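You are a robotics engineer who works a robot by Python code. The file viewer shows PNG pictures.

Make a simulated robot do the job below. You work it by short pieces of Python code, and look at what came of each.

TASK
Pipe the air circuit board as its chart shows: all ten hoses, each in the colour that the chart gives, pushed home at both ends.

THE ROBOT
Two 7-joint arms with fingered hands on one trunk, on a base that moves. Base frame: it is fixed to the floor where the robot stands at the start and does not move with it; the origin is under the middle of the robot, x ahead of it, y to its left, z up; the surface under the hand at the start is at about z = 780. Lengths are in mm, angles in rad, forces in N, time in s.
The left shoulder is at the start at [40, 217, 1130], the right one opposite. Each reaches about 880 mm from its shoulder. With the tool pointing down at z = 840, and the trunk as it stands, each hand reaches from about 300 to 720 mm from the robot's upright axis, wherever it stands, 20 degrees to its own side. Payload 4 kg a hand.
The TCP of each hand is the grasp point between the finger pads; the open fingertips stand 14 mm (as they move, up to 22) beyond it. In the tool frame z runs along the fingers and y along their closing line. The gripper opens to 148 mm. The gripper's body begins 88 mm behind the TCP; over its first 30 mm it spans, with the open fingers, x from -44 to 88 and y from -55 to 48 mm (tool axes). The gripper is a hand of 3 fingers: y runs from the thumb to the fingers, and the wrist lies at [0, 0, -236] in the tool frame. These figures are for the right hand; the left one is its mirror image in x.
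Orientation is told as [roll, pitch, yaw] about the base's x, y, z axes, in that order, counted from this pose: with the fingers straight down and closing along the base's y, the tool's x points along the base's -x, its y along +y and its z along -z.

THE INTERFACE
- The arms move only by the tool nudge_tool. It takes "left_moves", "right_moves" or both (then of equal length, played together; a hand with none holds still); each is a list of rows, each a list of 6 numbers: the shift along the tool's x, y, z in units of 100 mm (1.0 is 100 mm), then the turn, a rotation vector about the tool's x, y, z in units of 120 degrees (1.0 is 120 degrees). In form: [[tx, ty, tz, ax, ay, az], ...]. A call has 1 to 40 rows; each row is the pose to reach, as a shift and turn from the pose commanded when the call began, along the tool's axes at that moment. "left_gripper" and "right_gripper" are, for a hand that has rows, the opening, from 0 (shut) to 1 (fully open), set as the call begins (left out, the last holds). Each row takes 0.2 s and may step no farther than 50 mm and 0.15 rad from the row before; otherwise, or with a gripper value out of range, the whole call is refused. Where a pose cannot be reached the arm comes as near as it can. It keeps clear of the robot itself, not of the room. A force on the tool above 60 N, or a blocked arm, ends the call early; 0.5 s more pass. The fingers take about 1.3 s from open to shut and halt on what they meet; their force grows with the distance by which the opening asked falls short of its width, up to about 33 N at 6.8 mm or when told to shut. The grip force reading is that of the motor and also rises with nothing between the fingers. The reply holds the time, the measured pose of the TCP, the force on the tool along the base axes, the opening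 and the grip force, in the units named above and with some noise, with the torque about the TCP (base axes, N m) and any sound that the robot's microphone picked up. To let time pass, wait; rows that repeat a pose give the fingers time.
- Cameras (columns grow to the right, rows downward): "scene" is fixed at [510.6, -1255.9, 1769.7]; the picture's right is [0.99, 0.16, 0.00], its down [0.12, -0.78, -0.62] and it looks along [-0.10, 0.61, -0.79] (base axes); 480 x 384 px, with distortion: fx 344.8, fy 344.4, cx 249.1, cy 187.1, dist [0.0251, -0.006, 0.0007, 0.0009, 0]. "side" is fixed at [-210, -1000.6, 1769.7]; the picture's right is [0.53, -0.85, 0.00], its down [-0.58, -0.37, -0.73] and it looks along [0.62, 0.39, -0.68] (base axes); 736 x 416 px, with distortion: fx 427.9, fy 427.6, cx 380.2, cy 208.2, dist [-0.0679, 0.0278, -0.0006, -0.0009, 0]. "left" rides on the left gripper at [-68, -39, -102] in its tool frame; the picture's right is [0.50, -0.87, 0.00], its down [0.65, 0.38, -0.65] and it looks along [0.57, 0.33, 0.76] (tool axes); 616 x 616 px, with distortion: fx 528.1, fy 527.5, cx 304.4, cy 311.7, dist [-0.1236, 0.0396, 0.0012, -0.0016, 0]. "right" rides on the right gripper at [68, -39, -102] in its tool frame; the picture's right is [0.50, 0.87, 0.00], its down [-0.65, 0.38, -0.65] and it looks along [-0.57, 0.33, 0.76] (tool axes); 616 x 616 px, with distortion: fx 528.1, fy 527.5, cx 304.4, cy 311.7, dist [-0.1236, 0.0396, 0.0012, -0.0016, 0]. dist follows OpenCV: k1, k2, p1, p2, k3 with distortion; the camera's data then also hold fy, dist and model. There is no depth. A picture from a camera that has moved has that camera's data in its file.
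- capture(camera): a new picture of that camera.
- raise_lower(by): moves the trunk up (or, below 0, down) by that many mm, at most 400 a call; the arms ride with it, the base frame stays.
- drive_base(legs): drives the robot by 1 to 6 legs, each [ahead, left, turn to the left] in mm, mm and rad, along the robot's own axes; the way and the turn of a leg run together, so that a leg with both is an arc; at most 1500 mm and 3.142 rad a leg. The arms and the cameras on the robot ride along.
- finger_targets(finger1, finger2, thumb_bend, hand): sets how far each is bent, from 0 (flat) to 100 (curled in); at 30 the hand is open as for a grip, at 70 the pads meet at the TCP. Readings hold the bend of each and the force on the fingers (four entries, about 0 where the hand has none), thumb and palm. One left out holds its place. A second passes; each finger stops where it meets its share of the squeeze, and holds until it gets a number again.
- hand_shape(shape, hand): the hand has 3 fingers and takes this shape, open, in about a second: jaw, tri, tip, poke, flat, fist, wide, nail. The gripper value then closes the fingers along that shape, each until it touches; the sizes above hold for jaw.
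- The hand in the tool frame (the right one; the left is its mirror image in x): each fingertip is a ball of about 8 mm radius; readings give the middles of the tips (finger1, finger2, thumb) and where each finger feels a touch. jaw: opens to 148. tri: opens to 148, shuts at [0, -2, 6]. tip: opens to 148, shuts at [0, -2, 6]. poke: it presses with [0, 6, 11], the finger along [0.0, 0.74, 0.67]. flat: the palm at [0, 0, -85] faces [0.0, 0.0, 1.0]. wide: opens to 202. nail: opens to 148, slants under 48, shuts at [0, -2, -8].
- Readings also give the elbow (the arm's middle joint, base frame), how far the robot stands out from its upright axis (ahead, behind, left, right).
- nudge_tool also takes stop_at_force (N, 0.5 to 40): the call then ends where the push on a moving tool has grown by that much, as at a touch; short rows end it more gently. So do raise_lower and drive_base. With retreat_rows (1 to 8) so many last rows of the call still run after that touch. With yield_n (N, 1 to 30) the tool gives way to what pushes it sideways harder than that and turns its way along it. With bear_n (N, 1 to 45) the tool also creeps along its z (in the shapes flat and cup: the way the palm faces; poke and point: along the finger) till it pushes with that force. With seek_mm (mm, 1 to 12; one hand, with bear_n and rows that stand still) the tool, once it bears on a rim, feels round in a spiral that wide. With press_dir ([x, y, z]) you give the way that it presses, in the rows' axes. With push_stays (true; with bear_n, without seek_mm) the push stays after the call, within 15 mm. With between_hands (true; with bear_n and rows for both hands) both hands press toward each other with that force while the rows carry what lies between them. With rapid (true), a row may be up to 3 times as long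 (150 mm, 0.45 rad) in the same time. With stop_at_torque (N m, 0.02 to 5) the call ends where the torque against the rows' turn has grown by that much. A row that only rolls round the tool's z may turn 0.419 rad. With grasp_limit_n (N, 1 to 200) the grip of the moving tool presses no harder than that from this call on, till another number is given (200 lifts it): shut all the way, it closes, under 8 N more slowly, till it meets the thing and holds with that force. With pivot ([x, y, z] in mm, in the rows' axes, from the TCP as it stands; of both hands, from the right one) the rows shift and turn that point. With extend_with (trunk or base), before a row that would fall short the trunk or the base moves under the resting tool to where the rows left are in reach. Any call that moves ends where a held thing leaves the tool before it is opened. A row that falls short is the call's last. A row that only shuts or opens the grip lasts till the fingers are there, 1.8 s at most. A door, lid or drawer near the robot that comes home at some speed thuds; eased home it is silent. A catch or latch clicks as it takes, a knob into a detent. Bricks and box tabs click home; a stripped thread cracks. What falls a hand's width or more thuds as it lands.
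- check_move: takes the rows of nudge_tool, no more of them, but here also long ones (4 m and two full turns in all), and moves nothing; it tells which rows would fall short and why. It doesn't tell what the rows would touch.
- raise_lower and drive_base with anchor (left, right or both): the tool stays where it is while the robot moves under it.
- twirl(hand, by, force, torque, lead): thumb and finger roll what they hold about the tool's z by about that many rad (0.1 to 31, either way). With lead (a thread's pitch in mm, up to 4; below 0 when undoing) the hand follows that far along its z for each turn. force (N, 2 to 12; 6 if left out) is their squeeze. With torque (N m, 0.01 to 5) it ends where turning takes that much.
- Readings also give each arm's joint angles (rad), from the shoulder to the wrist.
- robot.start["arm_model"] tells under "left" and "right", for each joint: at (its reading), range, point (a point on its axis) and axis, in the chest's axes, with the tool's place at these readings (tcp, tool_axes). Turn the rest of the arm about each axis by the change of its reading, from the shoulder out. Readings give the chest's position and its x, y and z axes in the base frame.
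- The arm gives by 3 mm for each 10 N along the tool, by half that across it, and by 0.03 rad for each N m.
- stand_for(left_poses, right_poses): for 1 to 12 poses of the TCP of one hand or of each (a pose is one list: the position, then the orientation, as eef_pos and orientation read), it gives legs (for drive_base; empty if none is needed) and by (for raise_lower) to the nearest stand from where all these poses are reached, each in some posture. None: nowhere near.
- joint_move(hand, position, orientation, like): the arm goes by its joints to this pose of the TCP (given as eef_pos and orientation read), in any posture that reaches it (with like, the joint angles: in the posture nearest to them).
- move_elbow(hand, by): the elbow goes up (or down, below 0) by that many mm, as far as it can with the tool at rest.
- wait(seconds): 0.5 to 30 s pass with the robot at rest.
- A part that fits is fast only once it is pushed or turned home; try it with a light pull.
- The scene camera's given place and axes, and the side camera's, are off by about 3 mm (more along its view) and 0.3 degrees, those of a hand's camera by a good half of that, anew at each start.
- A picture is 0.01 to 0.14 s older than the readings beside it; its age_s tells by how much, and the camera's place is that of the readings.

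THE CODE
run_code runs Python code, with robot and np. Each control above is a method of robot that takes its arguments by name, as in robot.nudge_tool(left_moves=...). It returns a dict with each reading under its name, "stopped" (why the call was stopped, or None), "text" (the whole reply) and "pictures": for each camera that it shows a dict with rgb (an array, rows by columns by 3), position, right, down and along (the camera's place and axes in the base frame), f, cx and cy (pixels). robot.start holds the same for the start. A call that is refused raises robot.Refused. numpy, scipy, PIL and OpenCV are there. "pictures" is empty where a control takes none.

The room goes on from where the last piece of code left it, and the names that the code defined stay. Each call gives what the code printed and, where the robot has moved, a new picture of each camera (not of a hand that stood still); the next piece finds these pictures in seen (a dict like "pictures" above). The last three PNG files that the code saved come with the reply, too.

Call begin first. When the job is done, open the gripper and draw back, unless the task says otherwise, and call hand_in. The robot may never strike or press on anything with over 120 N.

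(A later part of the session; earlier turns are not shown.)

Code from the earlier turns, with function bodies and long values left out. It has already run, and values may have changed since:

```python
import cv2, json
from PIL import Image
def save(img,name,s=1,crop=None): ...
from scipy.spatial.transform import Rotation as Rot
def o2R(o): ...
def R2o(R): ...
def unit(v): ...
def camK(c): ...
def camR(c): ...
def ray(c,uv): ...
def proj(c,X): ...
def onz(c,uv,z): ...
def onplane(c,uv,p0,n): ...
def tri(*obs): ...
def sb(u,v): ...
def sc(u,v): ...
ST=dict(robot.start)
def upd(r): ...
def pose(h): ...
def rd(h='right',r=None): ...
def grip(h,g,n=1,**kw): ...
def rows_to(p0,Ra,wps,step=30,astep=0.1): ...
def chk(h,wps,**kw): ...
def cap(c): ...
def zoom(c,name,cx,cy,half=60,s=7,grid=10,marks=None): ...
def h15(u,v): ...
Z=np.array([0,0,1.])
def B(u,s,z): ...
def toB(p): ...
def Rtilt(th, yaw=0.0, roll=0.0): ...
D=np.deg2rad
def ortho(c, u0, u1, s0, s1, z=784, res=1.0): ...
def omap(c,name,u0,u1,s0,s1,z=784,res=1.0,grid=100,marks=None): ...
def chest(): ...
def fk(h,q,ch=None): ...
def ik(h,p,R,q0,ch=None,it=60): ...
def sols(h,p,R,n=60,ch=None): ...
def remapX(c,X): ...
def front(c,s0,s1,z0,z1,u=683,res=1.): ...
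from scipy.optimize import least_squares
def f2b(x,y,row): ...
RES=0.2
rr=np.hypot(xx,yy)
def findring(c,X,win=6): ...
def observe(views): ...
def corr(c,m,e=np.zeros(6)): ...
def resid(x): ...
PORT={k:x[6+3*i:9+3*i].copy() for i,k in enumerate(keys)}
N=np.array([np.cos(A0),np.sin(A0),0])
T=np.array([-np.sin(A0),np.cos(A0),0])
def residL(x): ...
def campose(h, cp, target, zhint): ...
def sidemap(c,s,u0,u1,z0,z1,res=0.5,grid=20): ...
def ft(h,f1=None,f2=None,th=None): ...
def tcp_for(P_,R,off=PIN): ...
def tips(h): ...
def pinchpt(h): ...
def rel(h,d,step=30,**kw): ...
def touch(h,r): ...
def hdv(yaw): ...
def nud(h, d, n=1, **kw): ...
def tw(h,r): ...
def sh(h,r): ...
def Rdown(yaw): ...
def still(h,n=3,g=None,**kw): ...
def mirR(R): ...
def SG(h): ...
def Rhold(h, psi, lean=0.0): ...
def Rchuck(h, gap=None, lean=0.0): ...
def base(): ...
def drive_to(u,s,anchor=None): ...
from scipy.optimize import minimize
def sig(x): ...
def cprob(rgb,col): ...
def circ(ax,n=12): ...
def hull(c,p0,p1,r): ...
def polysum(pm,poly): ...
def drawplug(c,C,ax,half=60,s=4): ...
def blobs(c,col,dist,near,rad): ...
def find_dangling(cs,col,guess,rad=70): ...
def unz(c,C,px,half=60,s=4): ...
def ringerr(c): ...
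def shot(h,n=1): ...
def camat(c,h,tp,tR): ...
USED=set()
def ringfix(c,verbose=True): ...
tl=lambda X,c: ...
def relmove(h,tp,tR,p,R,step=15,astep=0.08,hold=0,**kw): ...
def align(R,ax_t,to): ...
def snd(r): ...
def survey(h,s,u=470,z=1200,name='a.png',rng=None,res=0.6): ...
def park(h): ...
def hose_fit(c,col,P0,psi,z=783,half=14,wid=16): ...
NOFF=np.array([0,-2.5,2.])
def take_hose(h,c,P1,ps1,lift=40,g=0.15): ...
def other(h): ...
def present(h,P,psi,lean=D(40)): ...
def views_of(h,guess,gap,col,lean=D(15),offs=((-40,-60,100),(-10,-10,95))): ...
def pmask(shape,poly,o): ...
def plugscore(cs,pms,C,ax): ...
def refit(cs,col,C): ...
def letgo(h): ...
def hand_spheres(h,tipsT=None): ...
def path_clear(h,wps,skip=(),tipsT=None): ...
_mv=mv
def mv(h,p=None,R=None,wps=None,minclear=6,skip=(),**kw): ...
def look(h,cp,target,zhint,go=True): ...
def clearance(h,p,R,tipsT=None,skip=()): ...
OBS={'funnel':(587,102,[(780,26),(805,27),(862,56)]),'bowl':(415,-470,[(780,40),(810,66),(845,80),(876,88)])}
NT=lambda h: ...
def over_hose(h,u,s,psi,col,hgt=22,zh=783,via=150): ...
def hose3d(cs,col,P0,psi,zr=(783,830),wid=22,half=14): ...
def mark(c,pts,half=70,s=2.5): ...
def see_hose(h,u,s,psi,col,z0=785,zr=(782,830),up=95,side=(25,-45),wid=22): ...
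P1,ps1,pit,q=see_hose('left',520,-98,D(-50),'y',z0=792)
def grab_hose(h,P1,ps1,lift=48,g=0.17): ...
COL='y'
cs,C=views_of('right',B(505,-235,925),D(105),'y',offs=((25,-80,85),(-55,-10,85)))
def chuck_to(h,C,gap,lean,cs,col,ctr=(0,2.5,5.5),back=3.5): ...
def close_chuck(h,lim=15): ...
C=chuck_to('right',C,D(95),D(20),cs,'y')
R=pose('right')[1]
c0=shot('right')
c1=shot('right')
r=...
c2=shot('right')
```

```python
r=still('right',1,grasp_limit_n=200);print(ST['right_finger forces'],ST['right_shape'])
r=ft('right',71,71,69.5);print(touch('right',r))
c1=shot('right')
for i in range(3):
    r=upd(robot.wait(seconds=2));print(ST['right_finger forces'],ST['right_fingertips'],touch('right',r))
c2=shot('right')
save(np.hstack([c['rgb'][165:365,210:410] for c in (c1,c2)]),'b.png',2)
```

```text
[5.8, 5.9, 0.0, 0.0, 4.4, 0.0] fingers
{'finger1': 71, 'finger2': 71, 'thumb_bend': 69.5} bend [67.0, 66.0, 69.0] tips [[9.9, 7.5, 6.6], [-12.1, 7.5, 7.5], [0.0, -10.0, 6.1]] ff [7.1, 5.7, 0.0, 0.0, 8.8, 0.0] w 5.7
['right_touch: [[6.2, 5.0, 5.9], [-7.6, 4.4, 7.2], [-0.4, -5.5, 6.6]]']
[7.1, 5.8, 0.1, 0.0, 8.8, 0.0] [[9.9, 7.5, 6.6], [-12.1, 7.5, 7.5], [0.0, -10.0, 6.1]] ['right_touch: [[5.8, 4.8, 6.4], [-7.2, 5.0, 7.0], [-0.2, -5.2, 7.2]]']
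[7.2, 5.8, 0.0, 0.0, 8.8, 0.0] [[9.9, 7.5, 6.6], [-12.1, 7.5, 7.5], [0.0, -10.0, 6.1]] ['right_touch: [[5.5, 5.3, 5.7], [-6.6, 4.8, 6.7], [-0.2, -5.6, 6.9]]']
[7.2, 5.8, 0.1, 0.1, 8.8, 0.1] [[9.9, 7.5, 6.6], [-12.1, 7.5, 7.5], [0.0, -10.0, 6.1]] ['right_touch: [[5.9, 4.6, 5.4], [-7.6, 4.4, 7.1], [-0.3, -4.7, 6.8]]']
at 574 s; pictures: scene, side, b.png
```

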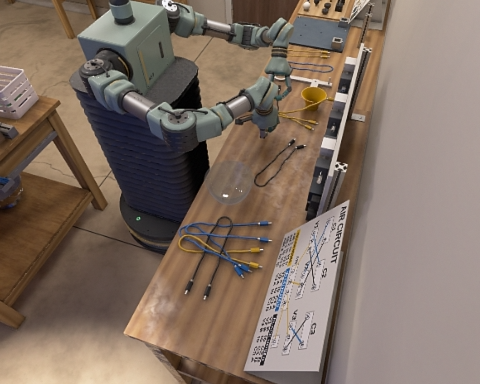

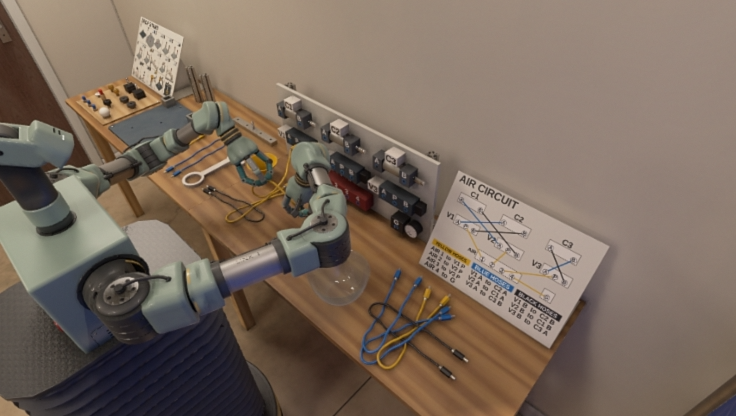

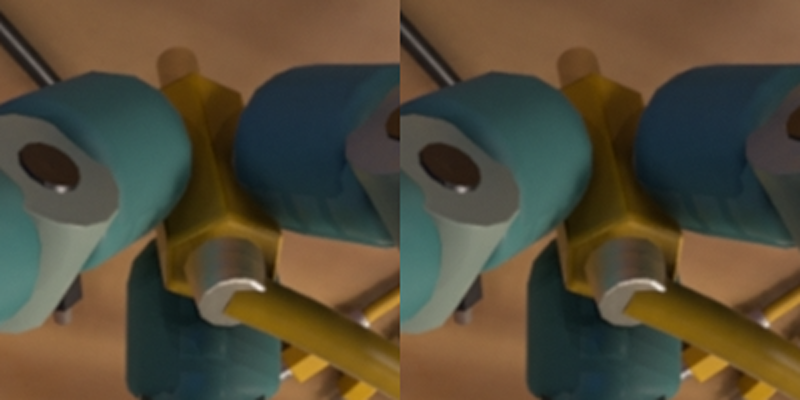

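```python
ft('right',63,63,62)
upd(robot.wait(seconds=1.5))
ims=[]
for t in [(66,66,65.5),(68.5,68.5,67),(72,72,67.5),(75,75,68)]:
    r=ft('right',*t);r=upd(robot.wait(seconds=1.5));print('   ',ST['right_finger forces'],ST['right_fingertips'],touch('right',r));ims.append(shot('right'))
save(np.hstack([c['rgb'][165:345,230:380] for c in ims]),'b.png',2)
```

```text
{'finger1': 63, 'finger2': 63, 'thumb_bend': 62} bend [63.0, 62.0, 61.0] tips [[18.7, 10.6, 7.1], [-18.5, 10.4, 6.6], [0.2, -22.7, 6.0]] ff [0.0, 0.0, 0.1, 0.0, 0.0, 0.0] w 23.6
{'finger1': 66, 'finger2': 66, 'thumb_bend': 65.5} bend [66.0, 66.0, 64.0] tips [[14.3, 8.5, 6.7], [-14.9, 8.6, 6.2], [-0.3, -18.8, 5.6]] ff [0.2, 0.2, 0.0, 0.1, 0.1, 0.0] w 13.7
    [0.2, 0.2, 0.0, 0.1, 0.0, 0.0] [[14.3, 8.5, 6.7], [-14.9, 8.6, 6.2], [-0.3, -18.8, 5.6]] []
{'finger1': 68.5, 'finger2': 68.5, 'thumb_bend': 67} bend [67.0, 68.0, 67.0] tips [[11.1, 4.5, 7.0], [-10.9, 6.1, 6.5], [0.8, -15.9, 6.6]] ff [5.7, 5.5, 0.0, 0.0, 1.4, 0.0] w 7.5
    [5.5, 5.3, 0.0, 0.0, 1.7, 0.1] [[9.9, 4.7, 6.5], [-10.9, 6.1, 6.5], [0.8, -15.9, 6.6]] ['right_touch: [[5.9, 2.3, 7.5], [-5.4, 2.1, 6.6], [0.1, -9.7, 8.5]]']
{'finger1': 72, 'finger2': 72, 'thumb_bend': 67.5} bend [67.0, 68.0, 68.0] tips [[11.2, 5.0, 7.2], [-9.7, 5.6, 7.6], [0.1, -14.0, 6.8]] ff [6.6, 7.7, 0.1, 0.0, 4.7, 0.1] w 6.7
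    [6.6, 7.7, 0.0, 0.1, 4.7, 0.0] [[11.2, 5.0, 7.2], [-9.7, 5.6, 7.6], [0.1, -14.0, 6.8]] ['right_touch: [[7.3, 3.0, 8.5], [-6.0, 2.1, 7.7], [-0.3, -7.7, 8.9]]']
{'finger1': 75, 'finger2': 75, 'thumb_bend': 68} bend [68.0, 68.0, 68.0] tips [[11.4, 5.6, 5.6], [-10.1, 5.7, 5.6], [-0.3, -11.7, 5.1]] ff [8.6, 9.2, 0.1, 0.1, 8.1, 0.0] w 5.4
    [8.7, 9.2, 0.0, 0.0, 8.0, 0.0] [[11.4, 5.6, 5.6], [-10.1, 5.7, 5.6], [-0.3, -11.7, 5.1]] ['right_touch: [[6.9, 2.2, 7.1], [-6.1, 2.9, 6.2], [-0.2, -6.9, 7.7]]']
at 586 s; pictures: scene, side, b.png
```

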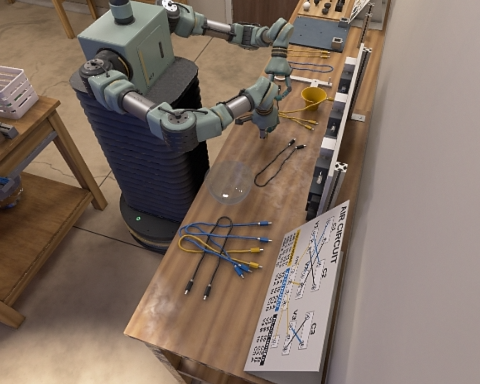

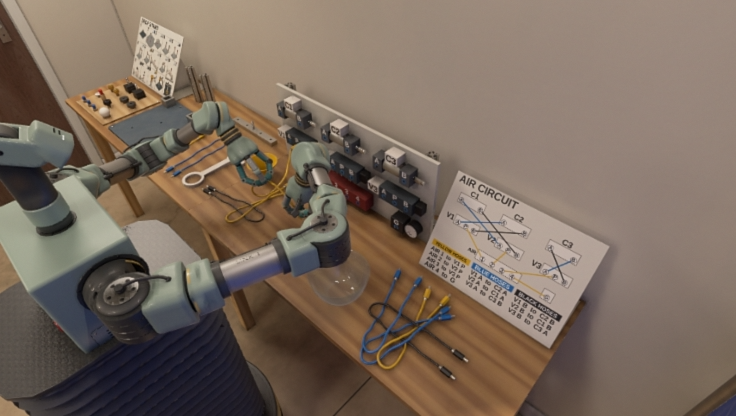

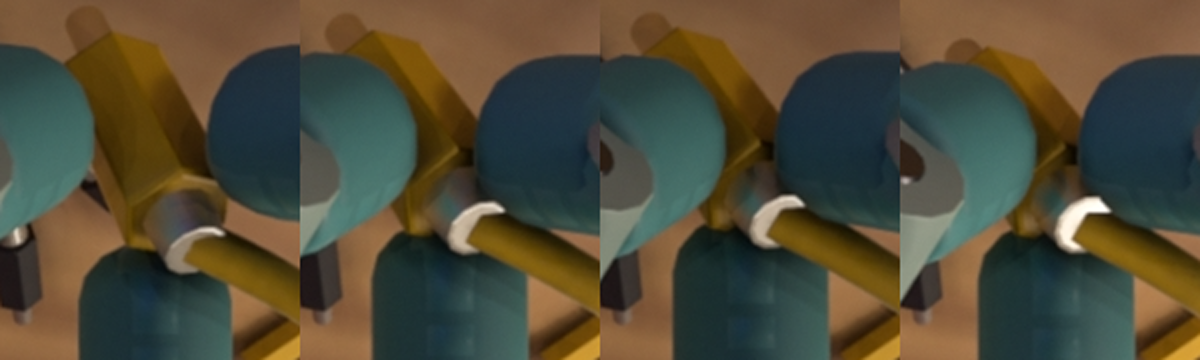

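```python
def tight(h,seq=((66,66,65.5),(68.5,68.5,67),(72,72,67.5),(75,75,68))):
    c0=shot(h)
    still(h,1,grasp_limit_n=200)
    for t in seq: r=upd(robot.finger_targets(hand=h,finger1=t[0],finger2=t[1],thumb_bend=t[2]))
    r=upd(robot.wait(seconds=1))
    print('grip',ST[h+'_finger forces'],ST[h+'_fingertips'],touch(h,r))
    c1=shot(h)
    save(np.hstack([c['rgb'][165:345,220:400] for c in (c0,c1)]),'b.png',2)
    return c1
ft('right',60,60,58)
nud('right',60*Z,4)
cs,C=views_of('right',C,D(95),'y',offs=((25,-80,85),(-55,-10,85)))
C=chuck_to('right',C,D(95),D(19),cs,'y',ctr=(0,0.5,6.5),back=3)
c1=tight('right')
```

```text
{'finger1': 60, 'finger2': 60, 'thumb_bend': 58} bend [60.0, 60.0, 57.0] tips [[23.1, 12.8, 5.1], [-23.1, 13.0, 6.2], [0.4, -32.0, 6.0]] ff [0.0, 0.0, 0.0, 0.0, 0.1, 0.0] w 36.3
plug [ 470.  -241.3  896.3] q 0.79
near shift [ 0.9 -0.3] 0.8
grip [4.8, 6.6, 0.0, 0.0, 9.3, 0.0] [[11.6, 2.9, 5.0], [-8.3, 6.5, 5.2], [0.3, -14.8, 8.0]] ['right_touch: [[6.0, 0.7, 3.7], [-3.5, 3.5, 4.8], [1.1, -10.7, 8.9]]']
at 605 s; pictures: scene, right, side, a.png, b.png
```

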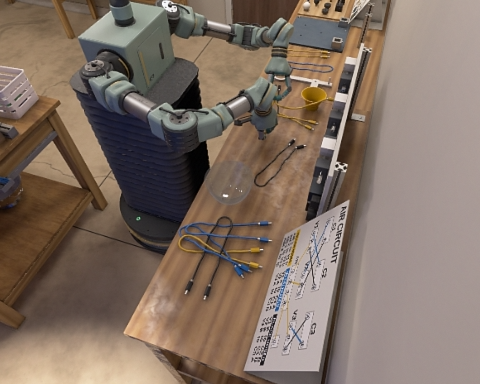

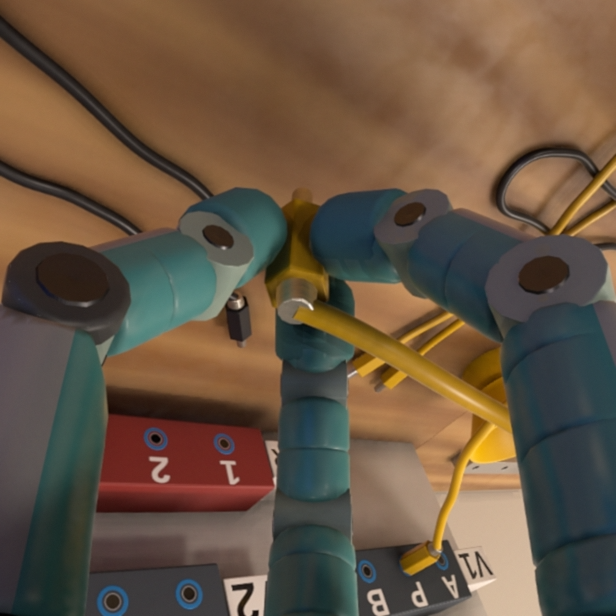

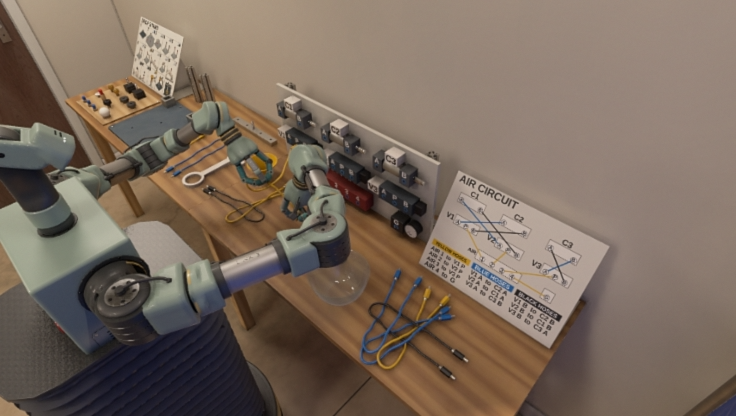

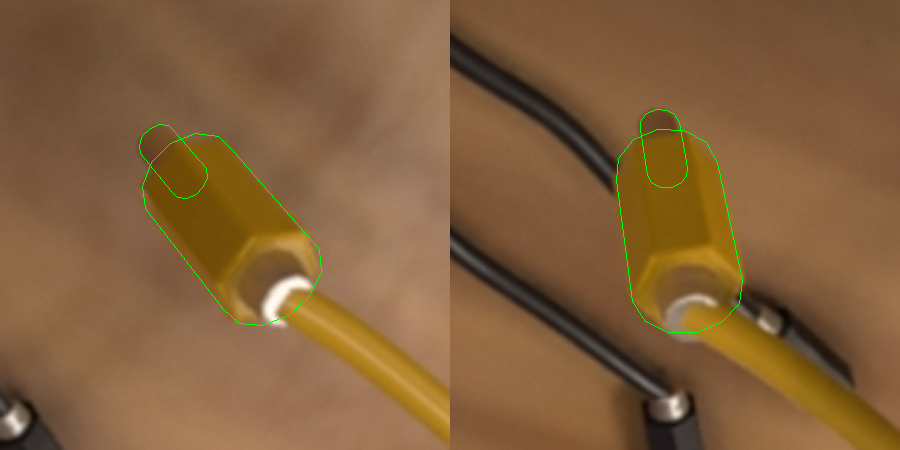

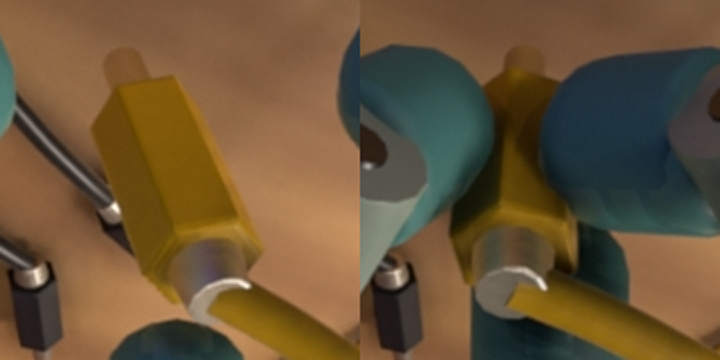

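```python
def arm_clear(h):
    q=ST[h+'_joint angles'];tp,tR,pts,ax=fk(h,q);p,R=pose(h)
    W=toB(p-236*R[:,2]);E=toB(ST[h+'_elbow']);X=W+(E-W)*np.linspace(0,1,15)[:,None];r=np.linspace(45,55,15)
    out={'table':np.min(np.where(X[:,0]>298-r,X[:,2]-r-780,999))}
    for k,(u,s,prof) in OBS.items():
        rr_=np.hypot(X[:,0]-u,X[:,1]-s);zz=np.linspace(prof[0][0],prof[-1][0],25);rad=np.interp(zz,*np.array(prof).T)
        out[k]=np.min(np.hypot(np.maximum(rr_[:,None]-rad,0),X[:,2:3]-zz)-r[:,None])
    print('wrist',W.round(),'elbow',E.round(),{k:round(float(v)) for k,v in out.items()},q)
    return min(out.values())
r=still('right',6,g=0,grasp_limit_n=15);print(ST['right_shape'],ST['right_finger forces'],ST['right_fingertips'],touch('right',r))
letgo('left')
mv('left',B(470,120,1040),Rtilt(D(55),D(-20)))
mv('right',wps=[(B(500,-200,920),Rtilt(D(10)))],step=15,astep=0.08)
mv('right',wps=[(B(570,-135,900),Rtilt(D(55)))],step=15,astep=0.08);arm_clear('right')
mv('right',wps=[(B(620,-129,850),Rtilt(D(72)))],step=10,astep=0.06);arm_clear('right')
for cp in [B(560,120,1000),B(540,130,1000),B(540,150,1020)]:
    if look('left',cp,B(655,-129,840),N): break
upd(robot.wait(seconds=0.5))
def inhand_pics(h):
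    co=shot(other(h));ci=shot(h)
    Cn=ci['tp']+ci['tR']@np.array([0,1.5,10.5])
    a=mark(co,[Cn],55,5.5);b=mark(ci,[Cn],100,3);a=a[:600,:600]
    Image.fromarray(np.hstack([a,b])).save('a.png')
    return dict(h=h,co=co,ci=ci,Cn=Cn)
IH=inhand_pics('right')
```

```text
tri [12.9, 13.8, 0.0, 0.1, 15.7, 0.1] [[10.2, 4.9, 3.7], [-8.0, 7.7, 5.1], [-0.1, -13.6, 6.6]] ['right_touch: [[4.5, 3.3, 3.7], [-4.4, 4.4, 4.5], [1.1, -8.0, 6.9]]']
wrist [ 377. -136. 1036.] elbow [ 340. -416. 1073.] {'table': 211, 'funnel': 269, 'bowl': 140} [1.424, 0.058, -1.684, 1.607, 1.007, -1.798, -0.922]
wrist [ 396. -130.  923.] elbow [ 325. -388. 1021.] {'table': 98, 'funnel': 207, 'bowl': 88} [1.288, -0.023, -1.859, 1.337, 0.508, -1.599, -0.824]
look tcp [607.  19. 935.] ('funnel', 20.6) every row is in reach
at 627 s; pictures: scene, right, left, side, a.png
```

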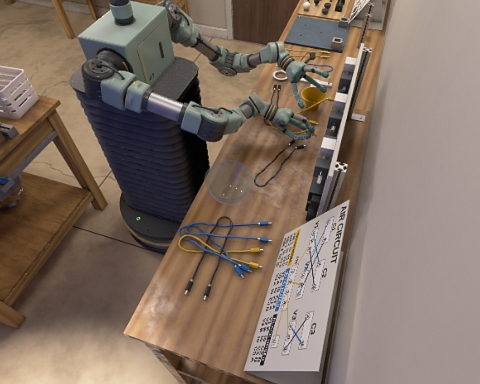

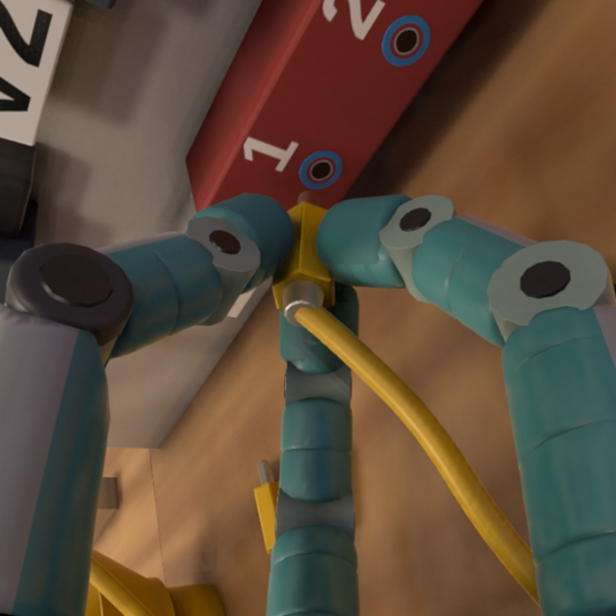

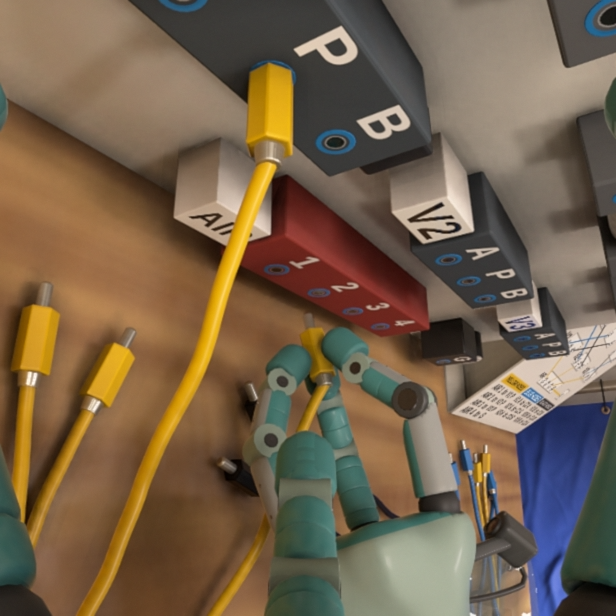

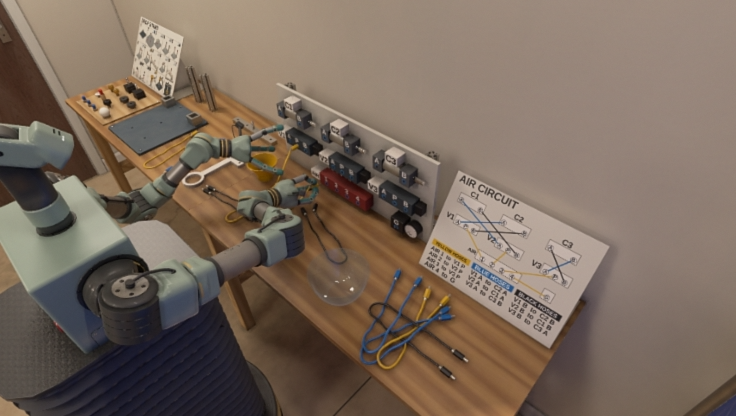

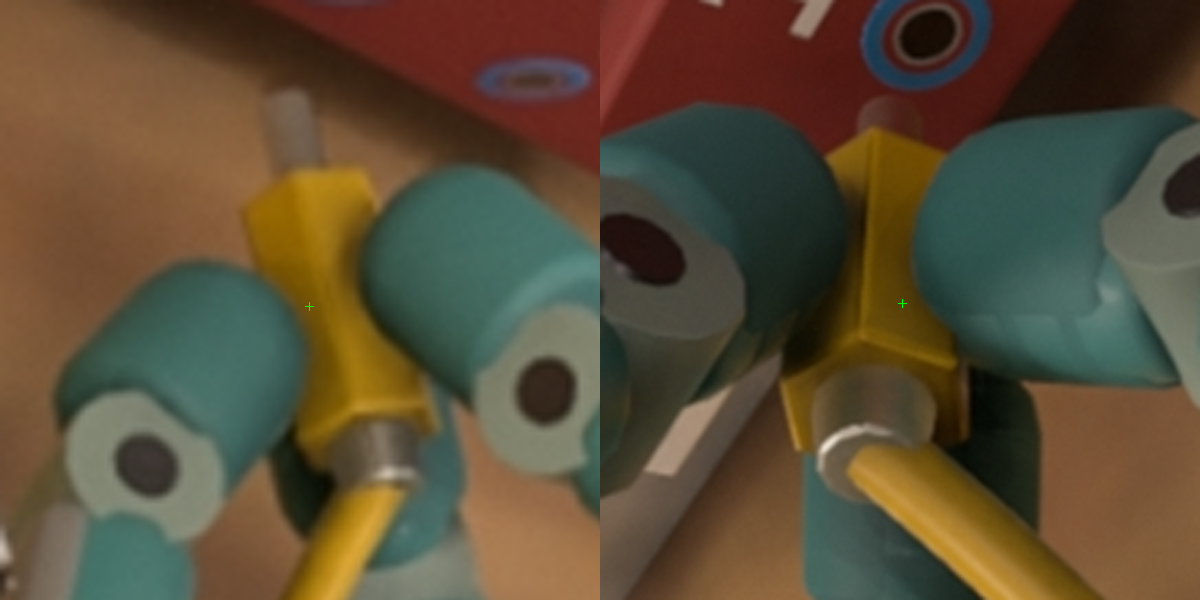

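```python
def unmark(c,X,px,half,s):
    uv=proj(c,X);H,W=c['rgb'].shape[:2]
    x0=int(max(0,min(W-2*half,uv[0]-half)));y0=int(max(0,min(H-2*half,uv[1]-half)))
    return ((px[0]+.5)/s-.5+x0,(px[1]+.5)/s-.5+y0)
def inhand(IH,to,ro,ti,ri):
    co,ci,Cn=IH['co'],IH['ci'],IH['Cn'];cof,cif=ringfix(co),ringfix(ci)
    f=lambda p:(p[0]-600,p[1]) if p[0]>=600 else p
    tip,e1=tri((cof,unmark(co,Cn,to,55,5.5)),(cif,unmark(ci,Cn,f(ti),100,3)))
    rear,e2=tri((cof,unmark(co,Cn,ro,55,5.5)),(cif,unmark(ci,Cn,f(ri),100,3)))
    IH['tip']=tl(tip,cif);IH['ax']=unit(tl(tip,cif)-tl(rear,cif));IH['cif']=cif
    print('tip',IH['tip'].round(1),'rear',tl(rear,cif).round(1),'len',round(np.linalg.norm(tip-rear),1),'err',e1[0],e2[0],'ax',IH['ax'])
def tip_err(IH,port):
    c=ringfix(shot(IH['h']));e=toB(c['tp']+c['tR']@IH['tip'])-toB(PORT[port]);print('tip-port',e.round(1));return c,e
def approach(IH,port,thmax,gap=5,roll=0.):
    h=IH['h'];c=IH['cif']
    Rn=align(Rtilt(D(90),0,roll),IH['ax'],N)
    th=np.pi/2+np.arcsin(Rn[2,2])
    drop=max(0,th-thmax)
    Rn=Rot.from_rotvec(T*drop).as_matrix()@Rn
    IH['drop']=drop
    pn=PORT[port]-gap*N-Rn@IH['tip']
    print('plug pitch down',round(np.rad2deg(drop),1),'clear',clearance(h,pn,Rn),clearance(h,pn+(gap+12)*N-Z*33*np.sin(drop),Rn))
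    w=path_clear(h,[(pn-10*N,Rn)]);assert w[1]>3,w
    relmove(h,c['tp'],c['tR'],pn-10*N,Rn,step=8,astep=0.05)
    nud(h,10*N,3);upd(robot.wait(seconds=0.5))
    c,e=tip_err(IH,port)
    if np.hypot(e[1],e[2])>0.6:
        nud(h,-e[1]*T-e[2]*Z,1);upd(robot.wait(seconds=0.5));c,e=tip_err(IH,port)
    IH['e']=e;arm_clear(h)
    co=shot(other(h));Cn=c['tp']+c['tR']@(IH['tip']-26*IH['ax']);ax=c['tR']@IH['ax']
    Image.fromarray(np.hstack([drawplug(co,Cn,ax,50,4.2),drawplug(c,Cn+10*ax*0,ax,105,2)])).save('a.png')
inhand(IH,(286,96),(378,484),(890,122),(866,464))
approach(IH,'A1',D(78))
```

```text
left rings ['V1B', 'V2A', 'V2P', 'A1', 'A3'] shift [-0.1 -0.5 -0.1] rms 0.24
code13:7: RuntimeWarning: overflow encountered in cast
  mx=(c['f']*xd+c['cx']).astype(np.float32);my=(c['fy']*yd+c['cy']).astype(np.float32)
right rings ['A1'] shift [-0.1  0.3  0.1] rms 0.03
tip [ 3.1 -1.6 34.7] rear [ -1.1  -1.  -11. ] len 45.9 err 0.35 0.24 ax [ 0.091 -0.012  0.996]
plug pitch down 11.3 clear ('table', 17.8) ('board', 3.3)
no rings
tip-port [-5.4  0.9  1.2]
no rings
tip-port [-4.7 -1.   0.6]
wrist [ 415. -153.  874.] elbow [ 319. -384. 1008.] {'table': 49, 'funnel': 207, 'bowl': 70} [1.25, -0.031, -1.965, 1.183, 0.237, -1.375, -0.733]
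at 631 s; pictures: scene, right, side, a.png
```

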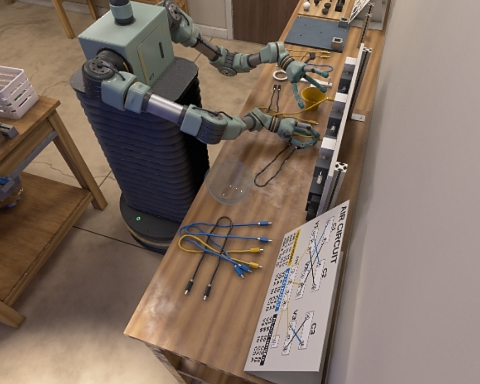

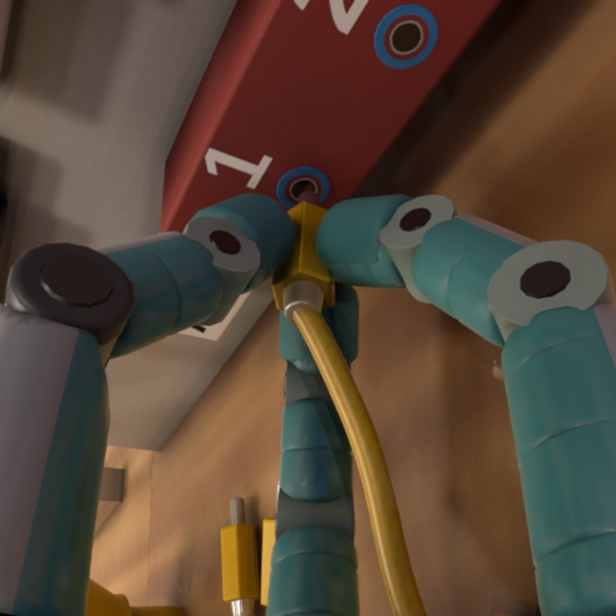

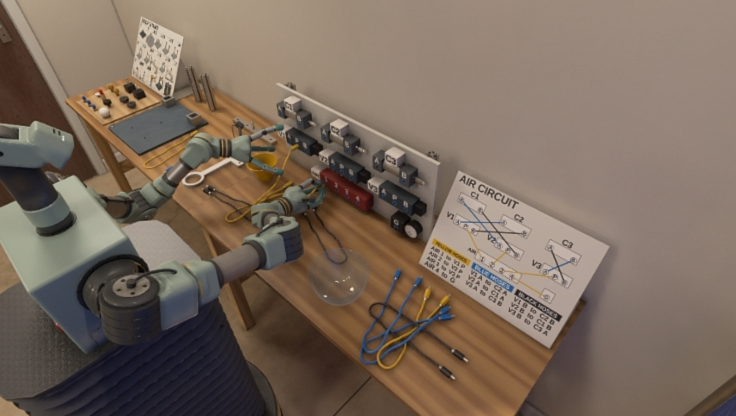

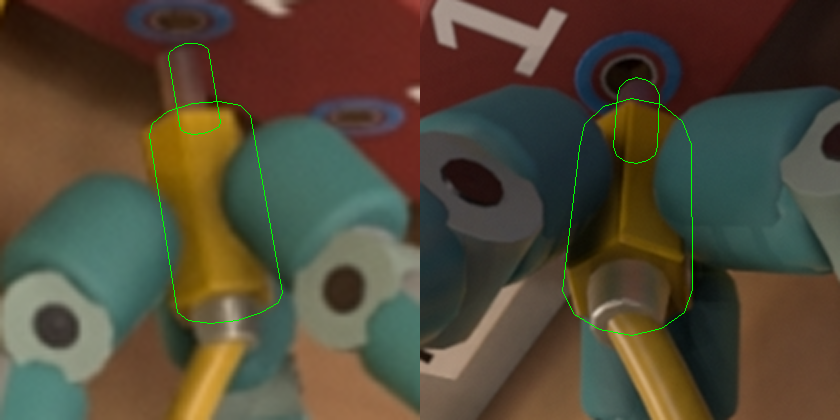

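```python
import warnings; warnings.filterwarnings('ignore')
def findring(c,X,win=5):
    u,s,z=toB(X);h=win+8.1
    uv=proj(c,X)
    if not(20<uv[0]<596 and 20<uv[1]<596) or (X-c['position'])@c['along']<30: return None
    im=front(c,s-h,s+h,z-h,z+h,u,RES).astype(np.float32)
    bad=im.sum(2)==0
    if bad.mean()>0.25: return None
    if bad.any(): im[bad]=np.median(im[~bad],0)
    sm=lambda a:cv2.GaussianBlur(a.astype(np.float32),(0,0),2.0)
    g=im.mean(2); bl=np.clip(np.minimum(im[...,2]-im[...,0],2*(im[...,2]-im[...,1])),0,None)
    t1=sm(np.where(rr<3.1,0,1.0))[20:61,20:61]; t2=sm(((rr>4.8)&(rr<7.6))*1.0)
    m1=cv2.matchTemplate(g,t1,cv2.TM_CCOEFF_NORMED)[20:-20,20:-20]; m2=cv2.matchTemplate(bl,t2,cv2.TM_CCOEFF_NORMED)
    m=0.5*m1+m2
    j,i=np.unravel_index(m.argmax(),m.shape)
    if min(i,j)==0 or j==m.shape[0]-1 or i==m.shape[1]-1: return None
    di=(m[j,i-1]-m[j,i+1])/(2*(m[j,i-1]-2*m[j,i]+m[j,i+1])); dj=(m[j-1,i]-m[j+1,i])/(2*(m[j-1,i]-2*m[j,i]+m[j+1,i]))
    Xn=B(u,s+h-(i+di+40)*RES,z+h-(j+dj+40)*RES)
    return proj(c,Xn),m1[j,i],m2[j,i],Xn
def ringfix(c,verbose=True):
    ob=[]
    for k,X in PORT.items():
        if k in USED: continue
        d=X-c['position']
        if unit(d)@N<0.3 or np.linalg.norm(d)>450: continue
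        f=findring(c,X,5)
        if f is not None and (f[2]>0.72 or (f[2]>0.5 and f[1]>0.6) or (k=='C3A' and f[1]>0.85)): ob.append((k,f[0]))
    if not ob:
        if verbose: print('no rings')
        return c
    h=c['hand']
    def mk(e): return camat(c,h,c['tp']+e[:3],Rot.from_rotvec(e[3:]/1000).as_matrix()@c['tR'])
    def res(e):
        k=mk(e);return np.r_[np.ravel([(proj(k,PORT[n])-uv)/0.7 for n,uv in ob]),e[:3]/1.0,e[3:]/1.8]
    o=least_squares(res,np.zeros(6),loss='soft_l1')
    if verbose: print(' ',h,[n for n,_ in ob],'shift',toB(o.x[:3]).round(1),'rms',round(float(np.sqrt(np.mean(res(o.x)[:-6]**2))*0.7),2))
    return mk(o.x)
c=shot('right')
for k in ('A1','A2'): f=findring(c,PORT[k]);print(k,f and (f[1],f[2],toB(f[3]-PORT[k])))
c,e=tip_err(IH,'A1');co=ringfix(shot('left'))
Cn=c['tp']+c['tR']@(IH['tip']-26*IH['ax']);ax=c['tR']@IH['ax']
Image.fromarray(np.hstack([drawplug(co,Cn,ax,50,4.2),drawplug(c,Cn,ax,105,2)])).save('a.png')
```

```text
A1 (np.float32(0.66712564), np.float32(0.66878796), array([-0.   , -0.71 ,  1.386]))
A2 (np.float32(0.8082154), np.float32(0.76863873), array([-0.   , -0.415,  0.987]))
  right ['A1', 'A2'] shift [-0.5  0.3 -0.9] rms 0.45
tip-port [-5.2 -0.7 -0.3]
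  left ['V1B', 'V2A', 'V2P', 'V2B', 'A1', 'A2', 'A3'] shift [-0.1 -0.5 -0.2] rms 0.2
at 631 s; pictures: a.png
```

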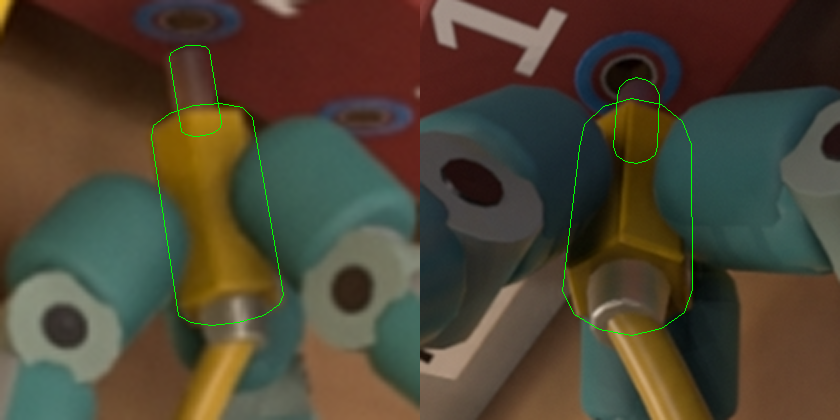

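```python
def st(IH,port,r,tag=''):
    h=IH['h'];p,R=pose(h);d=(toB(p+R@IH['tip'])-toB(PORT[port])).round(1);F=toB(ST[h+'_ft_force']).round(1)
    print(tag,d,'F',F,'ff',[ST[h+'_finger forces'][i] for i in (0,1,4)],r.get('heard',''),(r['stopped'] or '')[:60]);return d,F
h='right'
r=nud(h,0.7*T+0.3*Z+3*N,2);st(IH,'A1',r)
for i in range(3):
    r=nud(h,1.8*N,2,stop_at_force=6);d,F=st(IH,'A1',r,'in')
    if F[0]<-7: break
if F[0]>-7:
  for i in range(3):
    r=nud(h,0.8*N-2*Z,2);d,F=st(IH,'A1',r,'down')
c=shot(h);co=shot('left');Cn=c['tp']+c['tR']@(IH['tip']-26*IH['ax']);ax=c['tR']@IH['ax']
Image.fromarray(np.hstack([drawplug(co,Cn,ax,50,4.2),drawplug(c,Cn,ax,105,2)])).save('a.png')
```

```text
[-1.3 -1.   0.5] F [1.  0.6 0. ] ff [13.2, 14.6, 15.1]  
in [-0.6 -0.3  0.7] F [ 0.1 -0.2 -0.3] ff [13.1, 14.6, 15.1]  
in [1.5 0.1 0.7] F [-1.1 -0.7  0.5] ff [13.2, 14.2, 15.3]  
in [ 2.7 -0.  -0.7] F [-1.4 -1.1  0.9] ff [13.4, 14.3, 15.9]  
down [ 3.1  0.2 -1.1] F [-3.6 -0.5  2.3] ff [13.5, 14.4, 16.6]  
down [ 3.5  1.2 -0.4] F [-5.  -1.7  4.1] ff [13.5, 14.0, 18.2]  
down [ 3.8 -0.2 -2.5] F [-4.6 -0.8  5.3] ff [13.1, 13.6, 19.6]
at 636 s; pictures: scene, right, side, a.png
```

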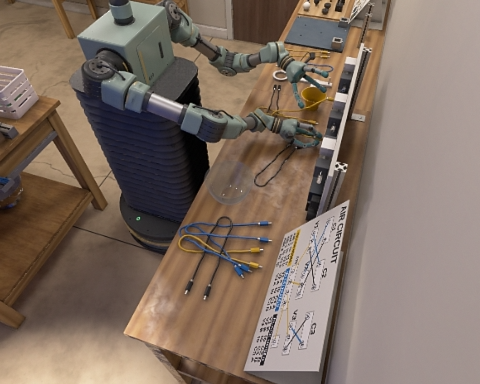

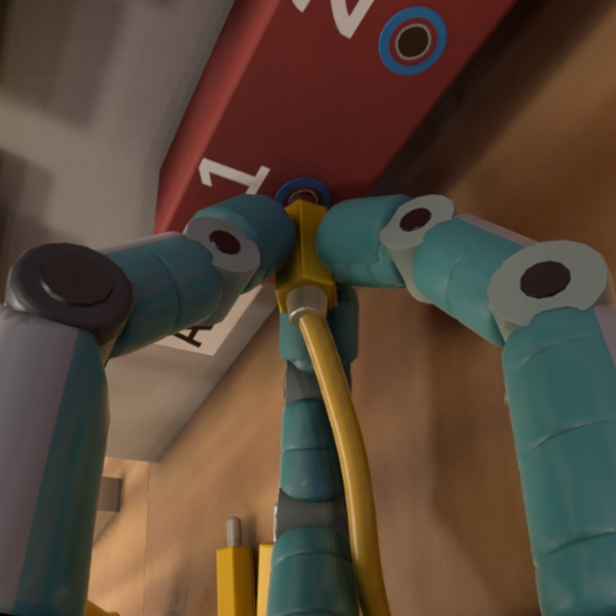

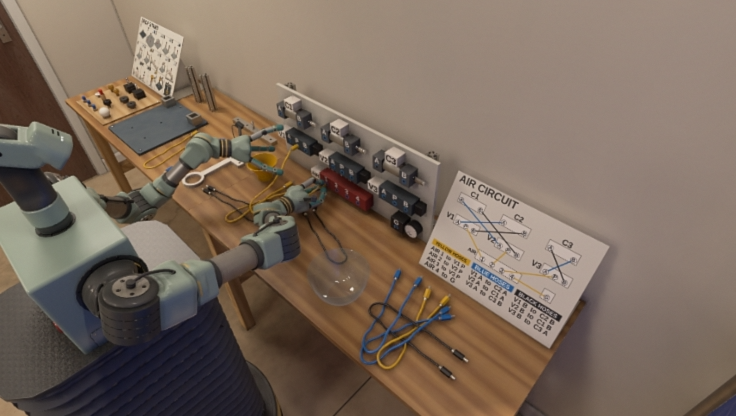

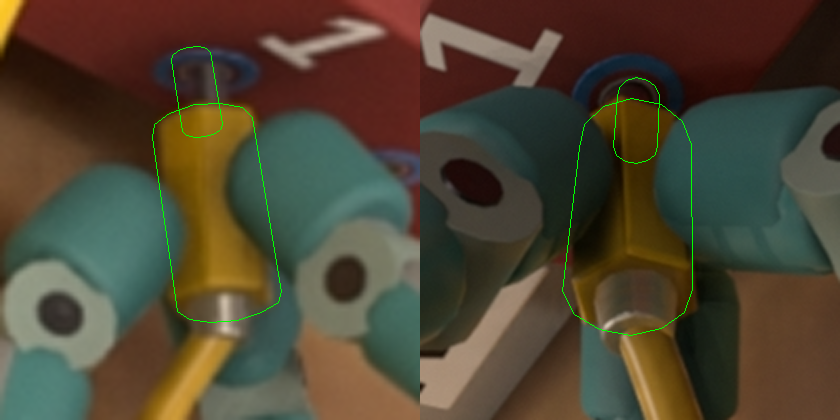

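```python
snapped=False
for i in range(10):
    r=nud(h,1.8*N-(1.0*Z if i<2 else 0),2);d,F=st(IH,'A1',r,'push')
    if 'snap' in str(r.get('heard','')): snapped=True;break
    if F[0]<-24: break
c=shot(h);co=shot('left');Cn=c['tp']+c['tR']@(IH['tip']-26*IH['ax']);ax=c['tR']@IH['ax']
Image.fromarray(np.hstack([drawplug(co,Cn,ax,50,4.2),drawplug(c,Cn,ax,105,2)])).save('a.png')
```

```text
push [ 7.   0.7 -3.2] F [-5.  -1.6  5.7] ff [13.0, 13.6, 21.0]  
push [ 7.1  0.7 -3.6] F [-6.2 -0.7  6.9] ff [13.2, 13.6, 22.2]  
push [ 8.7  1.5 -3.6] F [-9.8 -2.2  7.7] ff [14.0, 14.3, 22.9]  
push [ 9.2  1.5 -3.7] F [-12.1  -1.9   7.8] ff [14.5, 14.4, 23.0]  
push [11.8  0.8 -5.2] F [-9.3 -2.3  7.3] ff [14.6, 14.2, 22.9] snap
at 639 s; pictures: scene, right, side, a.png
```

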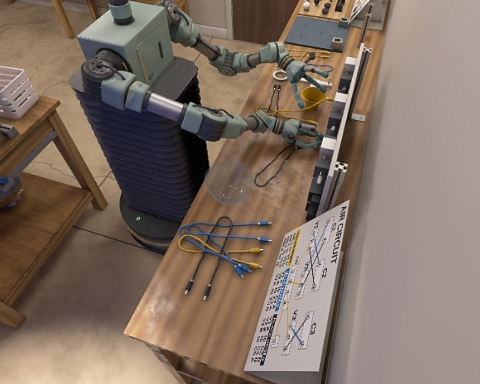

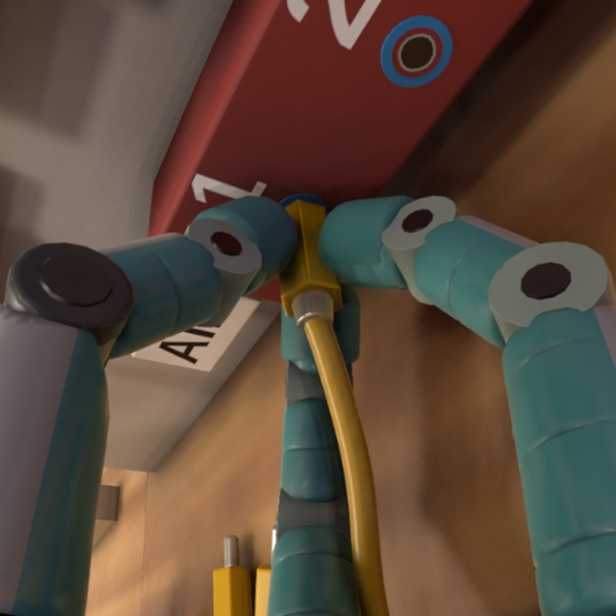

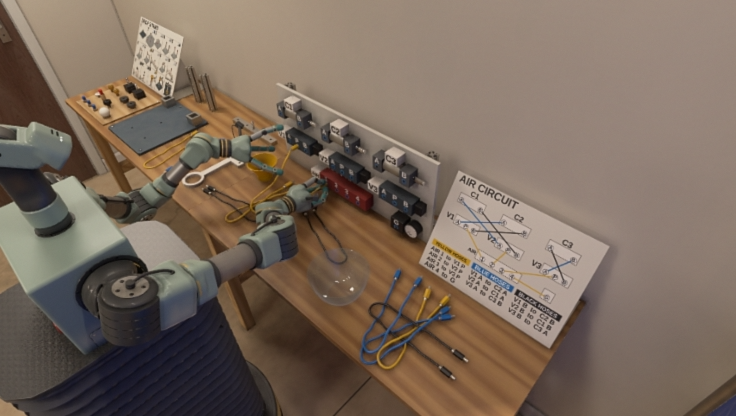

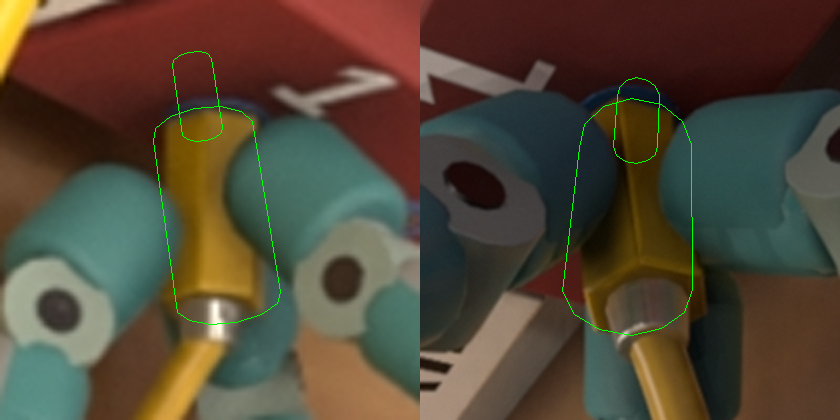

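```python
def finish(IH,port,up=0.):
    h=IH['h']
    F=toB(ST[h+'_ft_force'])
    nud(h,N*min(0,F[0])*0.45+Z*up,2)
    d0,F=st(IH,port,{'stopped':None},'unload')
    for i in range(4):
        r=nud(h,-1.5*N,1);F=toB(ST[h+'_ft_force'])
        if F[0]>3.5: break
    d1,F=st(IH,port,r,'pull')
    ok=F[0]>2.5 and d0[0]-d1[0]<3
    print('HELD' if ok else 'NOT HELD')
    nud(h,1.6*N,1)
    if not ok: return False
    r=grip(h,0.25,4);print(r.get('heard',''))
    p,R=pose(h)
    _mv(h,p-30*R[:,2]+6*Z,step=8)
    _mv(h,p-55*N+60*Z,step=12)
    USED.add(port);return True
finish(IH,'A1',2.5)
mv('left',B(500,110,1060),Rtilt(D(45)))
mv('right',B(520,-200,1040),Rtilt(D(45)))
cs_=survey('right',-170,u=480)
```

```text
unload [11.6  0.7 -3.2] F [-0.2 -0.5  3. ] ff [12.8, 13.7, 19.4]  
pull [10.6 -0.  -2.8] F [5.1 0.9 2.5] ff [11.3, 13.0, 17.0]  
HELD
at 656 s; pictures: scene, right, left, side, a.png
```

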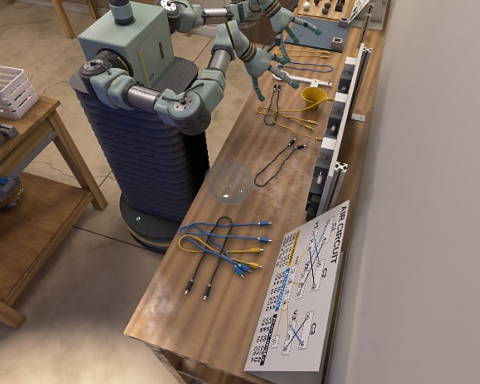

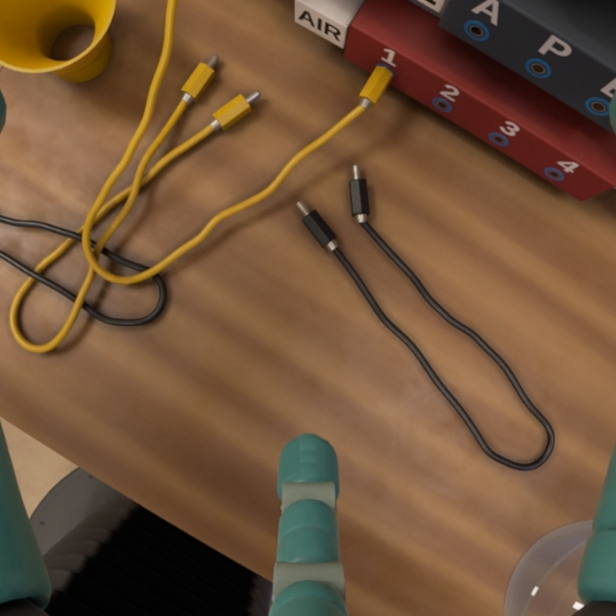

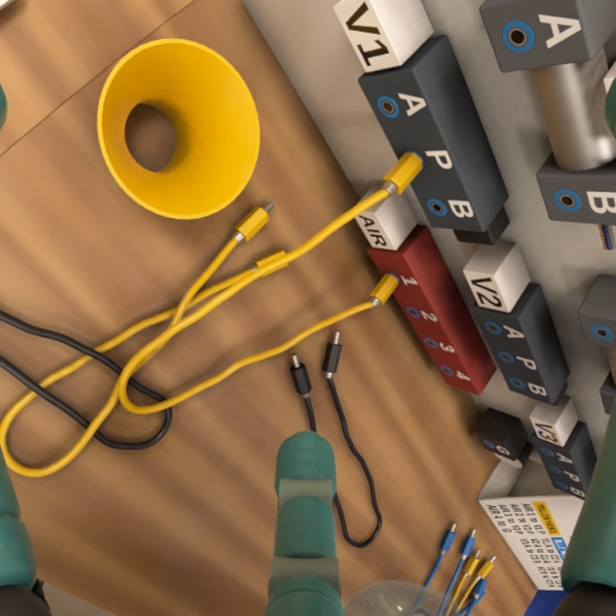

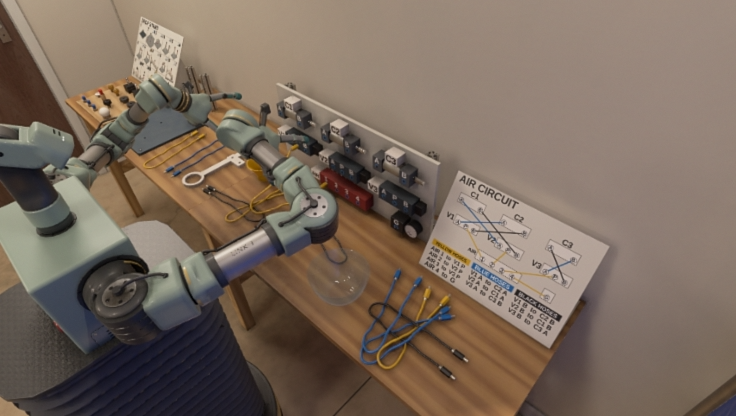

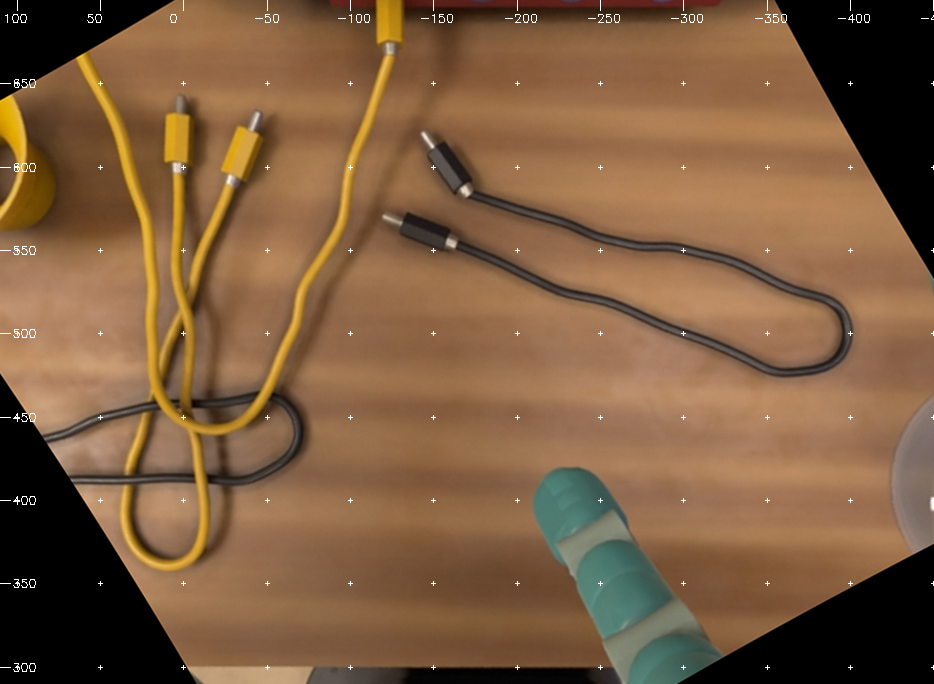

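```python
CH=lambda h:np.array([[11*SG(h),6,5],[-11*SG(h),6,5],[0,-10,5]])
def cl_port(h,port,pitch,yaw,gap,bowl=None):
    old=OBS['bowl']
    if bowl: OBS['bowl']=(*bowl,old[2])
    R=Rtilt(D(90-pitch),D(yaw));p=PORT[port]-gap*N-R@np.array([0,1,36.])
    c=clearance(h,p,R,CH(h),skip=('hand','board','plugs'));OBS['bowl']=old;return c[1]
for port in ('G','V3P','V3B','A4'):
    for bowl in (None,(385,-495)):
        print(port,bowl)
        for pitch in (0,8,12,20,28,35):
            print('  ',pitch,[cl_port('right',port,pitch,y,3,bowl) for y in (0,-10,-20,-30)])
        if port!='G': break
```

```text
G None
   0 [-55.0, -52.2, -15.0, -15.0]
   8 [-53.2, -53.2, -20.9, 9.1]
   12 [-54.5, -54.5, -25.3, 15.0]
   20 [-22.2, -18.1, -8.6, 25.8]
   28 [4.3, 11.1, 21.6, 39.6]
   35 [27.3, 32.9, 43.1, 43.1]
G (385, -495)
   0 [-55.0, -25.3, -15.0, -15.0]
   8 [-53.2, -36.5, 8.8, 10.4]
   12 [-54.5, -40.1, 6.1, 20.1]
   20 [-18.1, -14.3, 16.4, 32.9]
   28 [16.5, 20.0, 39.6, 39.6]
   35 [43.1, 43.1, 43.1, 43.1]
V3P None
   0 [-15.6, -15.6, 1.9, 39.9]
   8 [22.3, 22.3, 32.1, 60.1]
   12 [41.0, 41.0, 48.8, 70.3]
   20 [56.1, 63.2, 74.2, 83.7]
   28 [73.1, 78.9, 89.5, 97.5]
   35 [89.2, 94.2, 103.0, 104.0]
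V3B None
   0 [-15.7, -15.7, -15.7, 4.8]
   8 [22.2, 22.2, 22.2, 34.0]
   12 [38.9, 40.8, 40.8, 50.2]
   20 [53.1, 55.0, 62.6, 73.6]
   28 [70.5, 72.1, 78.3, 89.3]
   35 [87.0, 88.3, 93.6, 101.1]
A4 None
   0 [-14.4, -14.4, -14.4, -14.4]
   8 [11.0, 11.0, 11.0, 11.0]
   12 [20.7, 20.7, 20.7, 20.7]
   20 [33.5, 33.5, 33.5, 33.5]
   28 [40.2, 40.2, 40.2, 40.2]
   35 [43.7, 43.7, 43.7, 43.7]
at 656 s; pictures: none, as the robot has not moved
```

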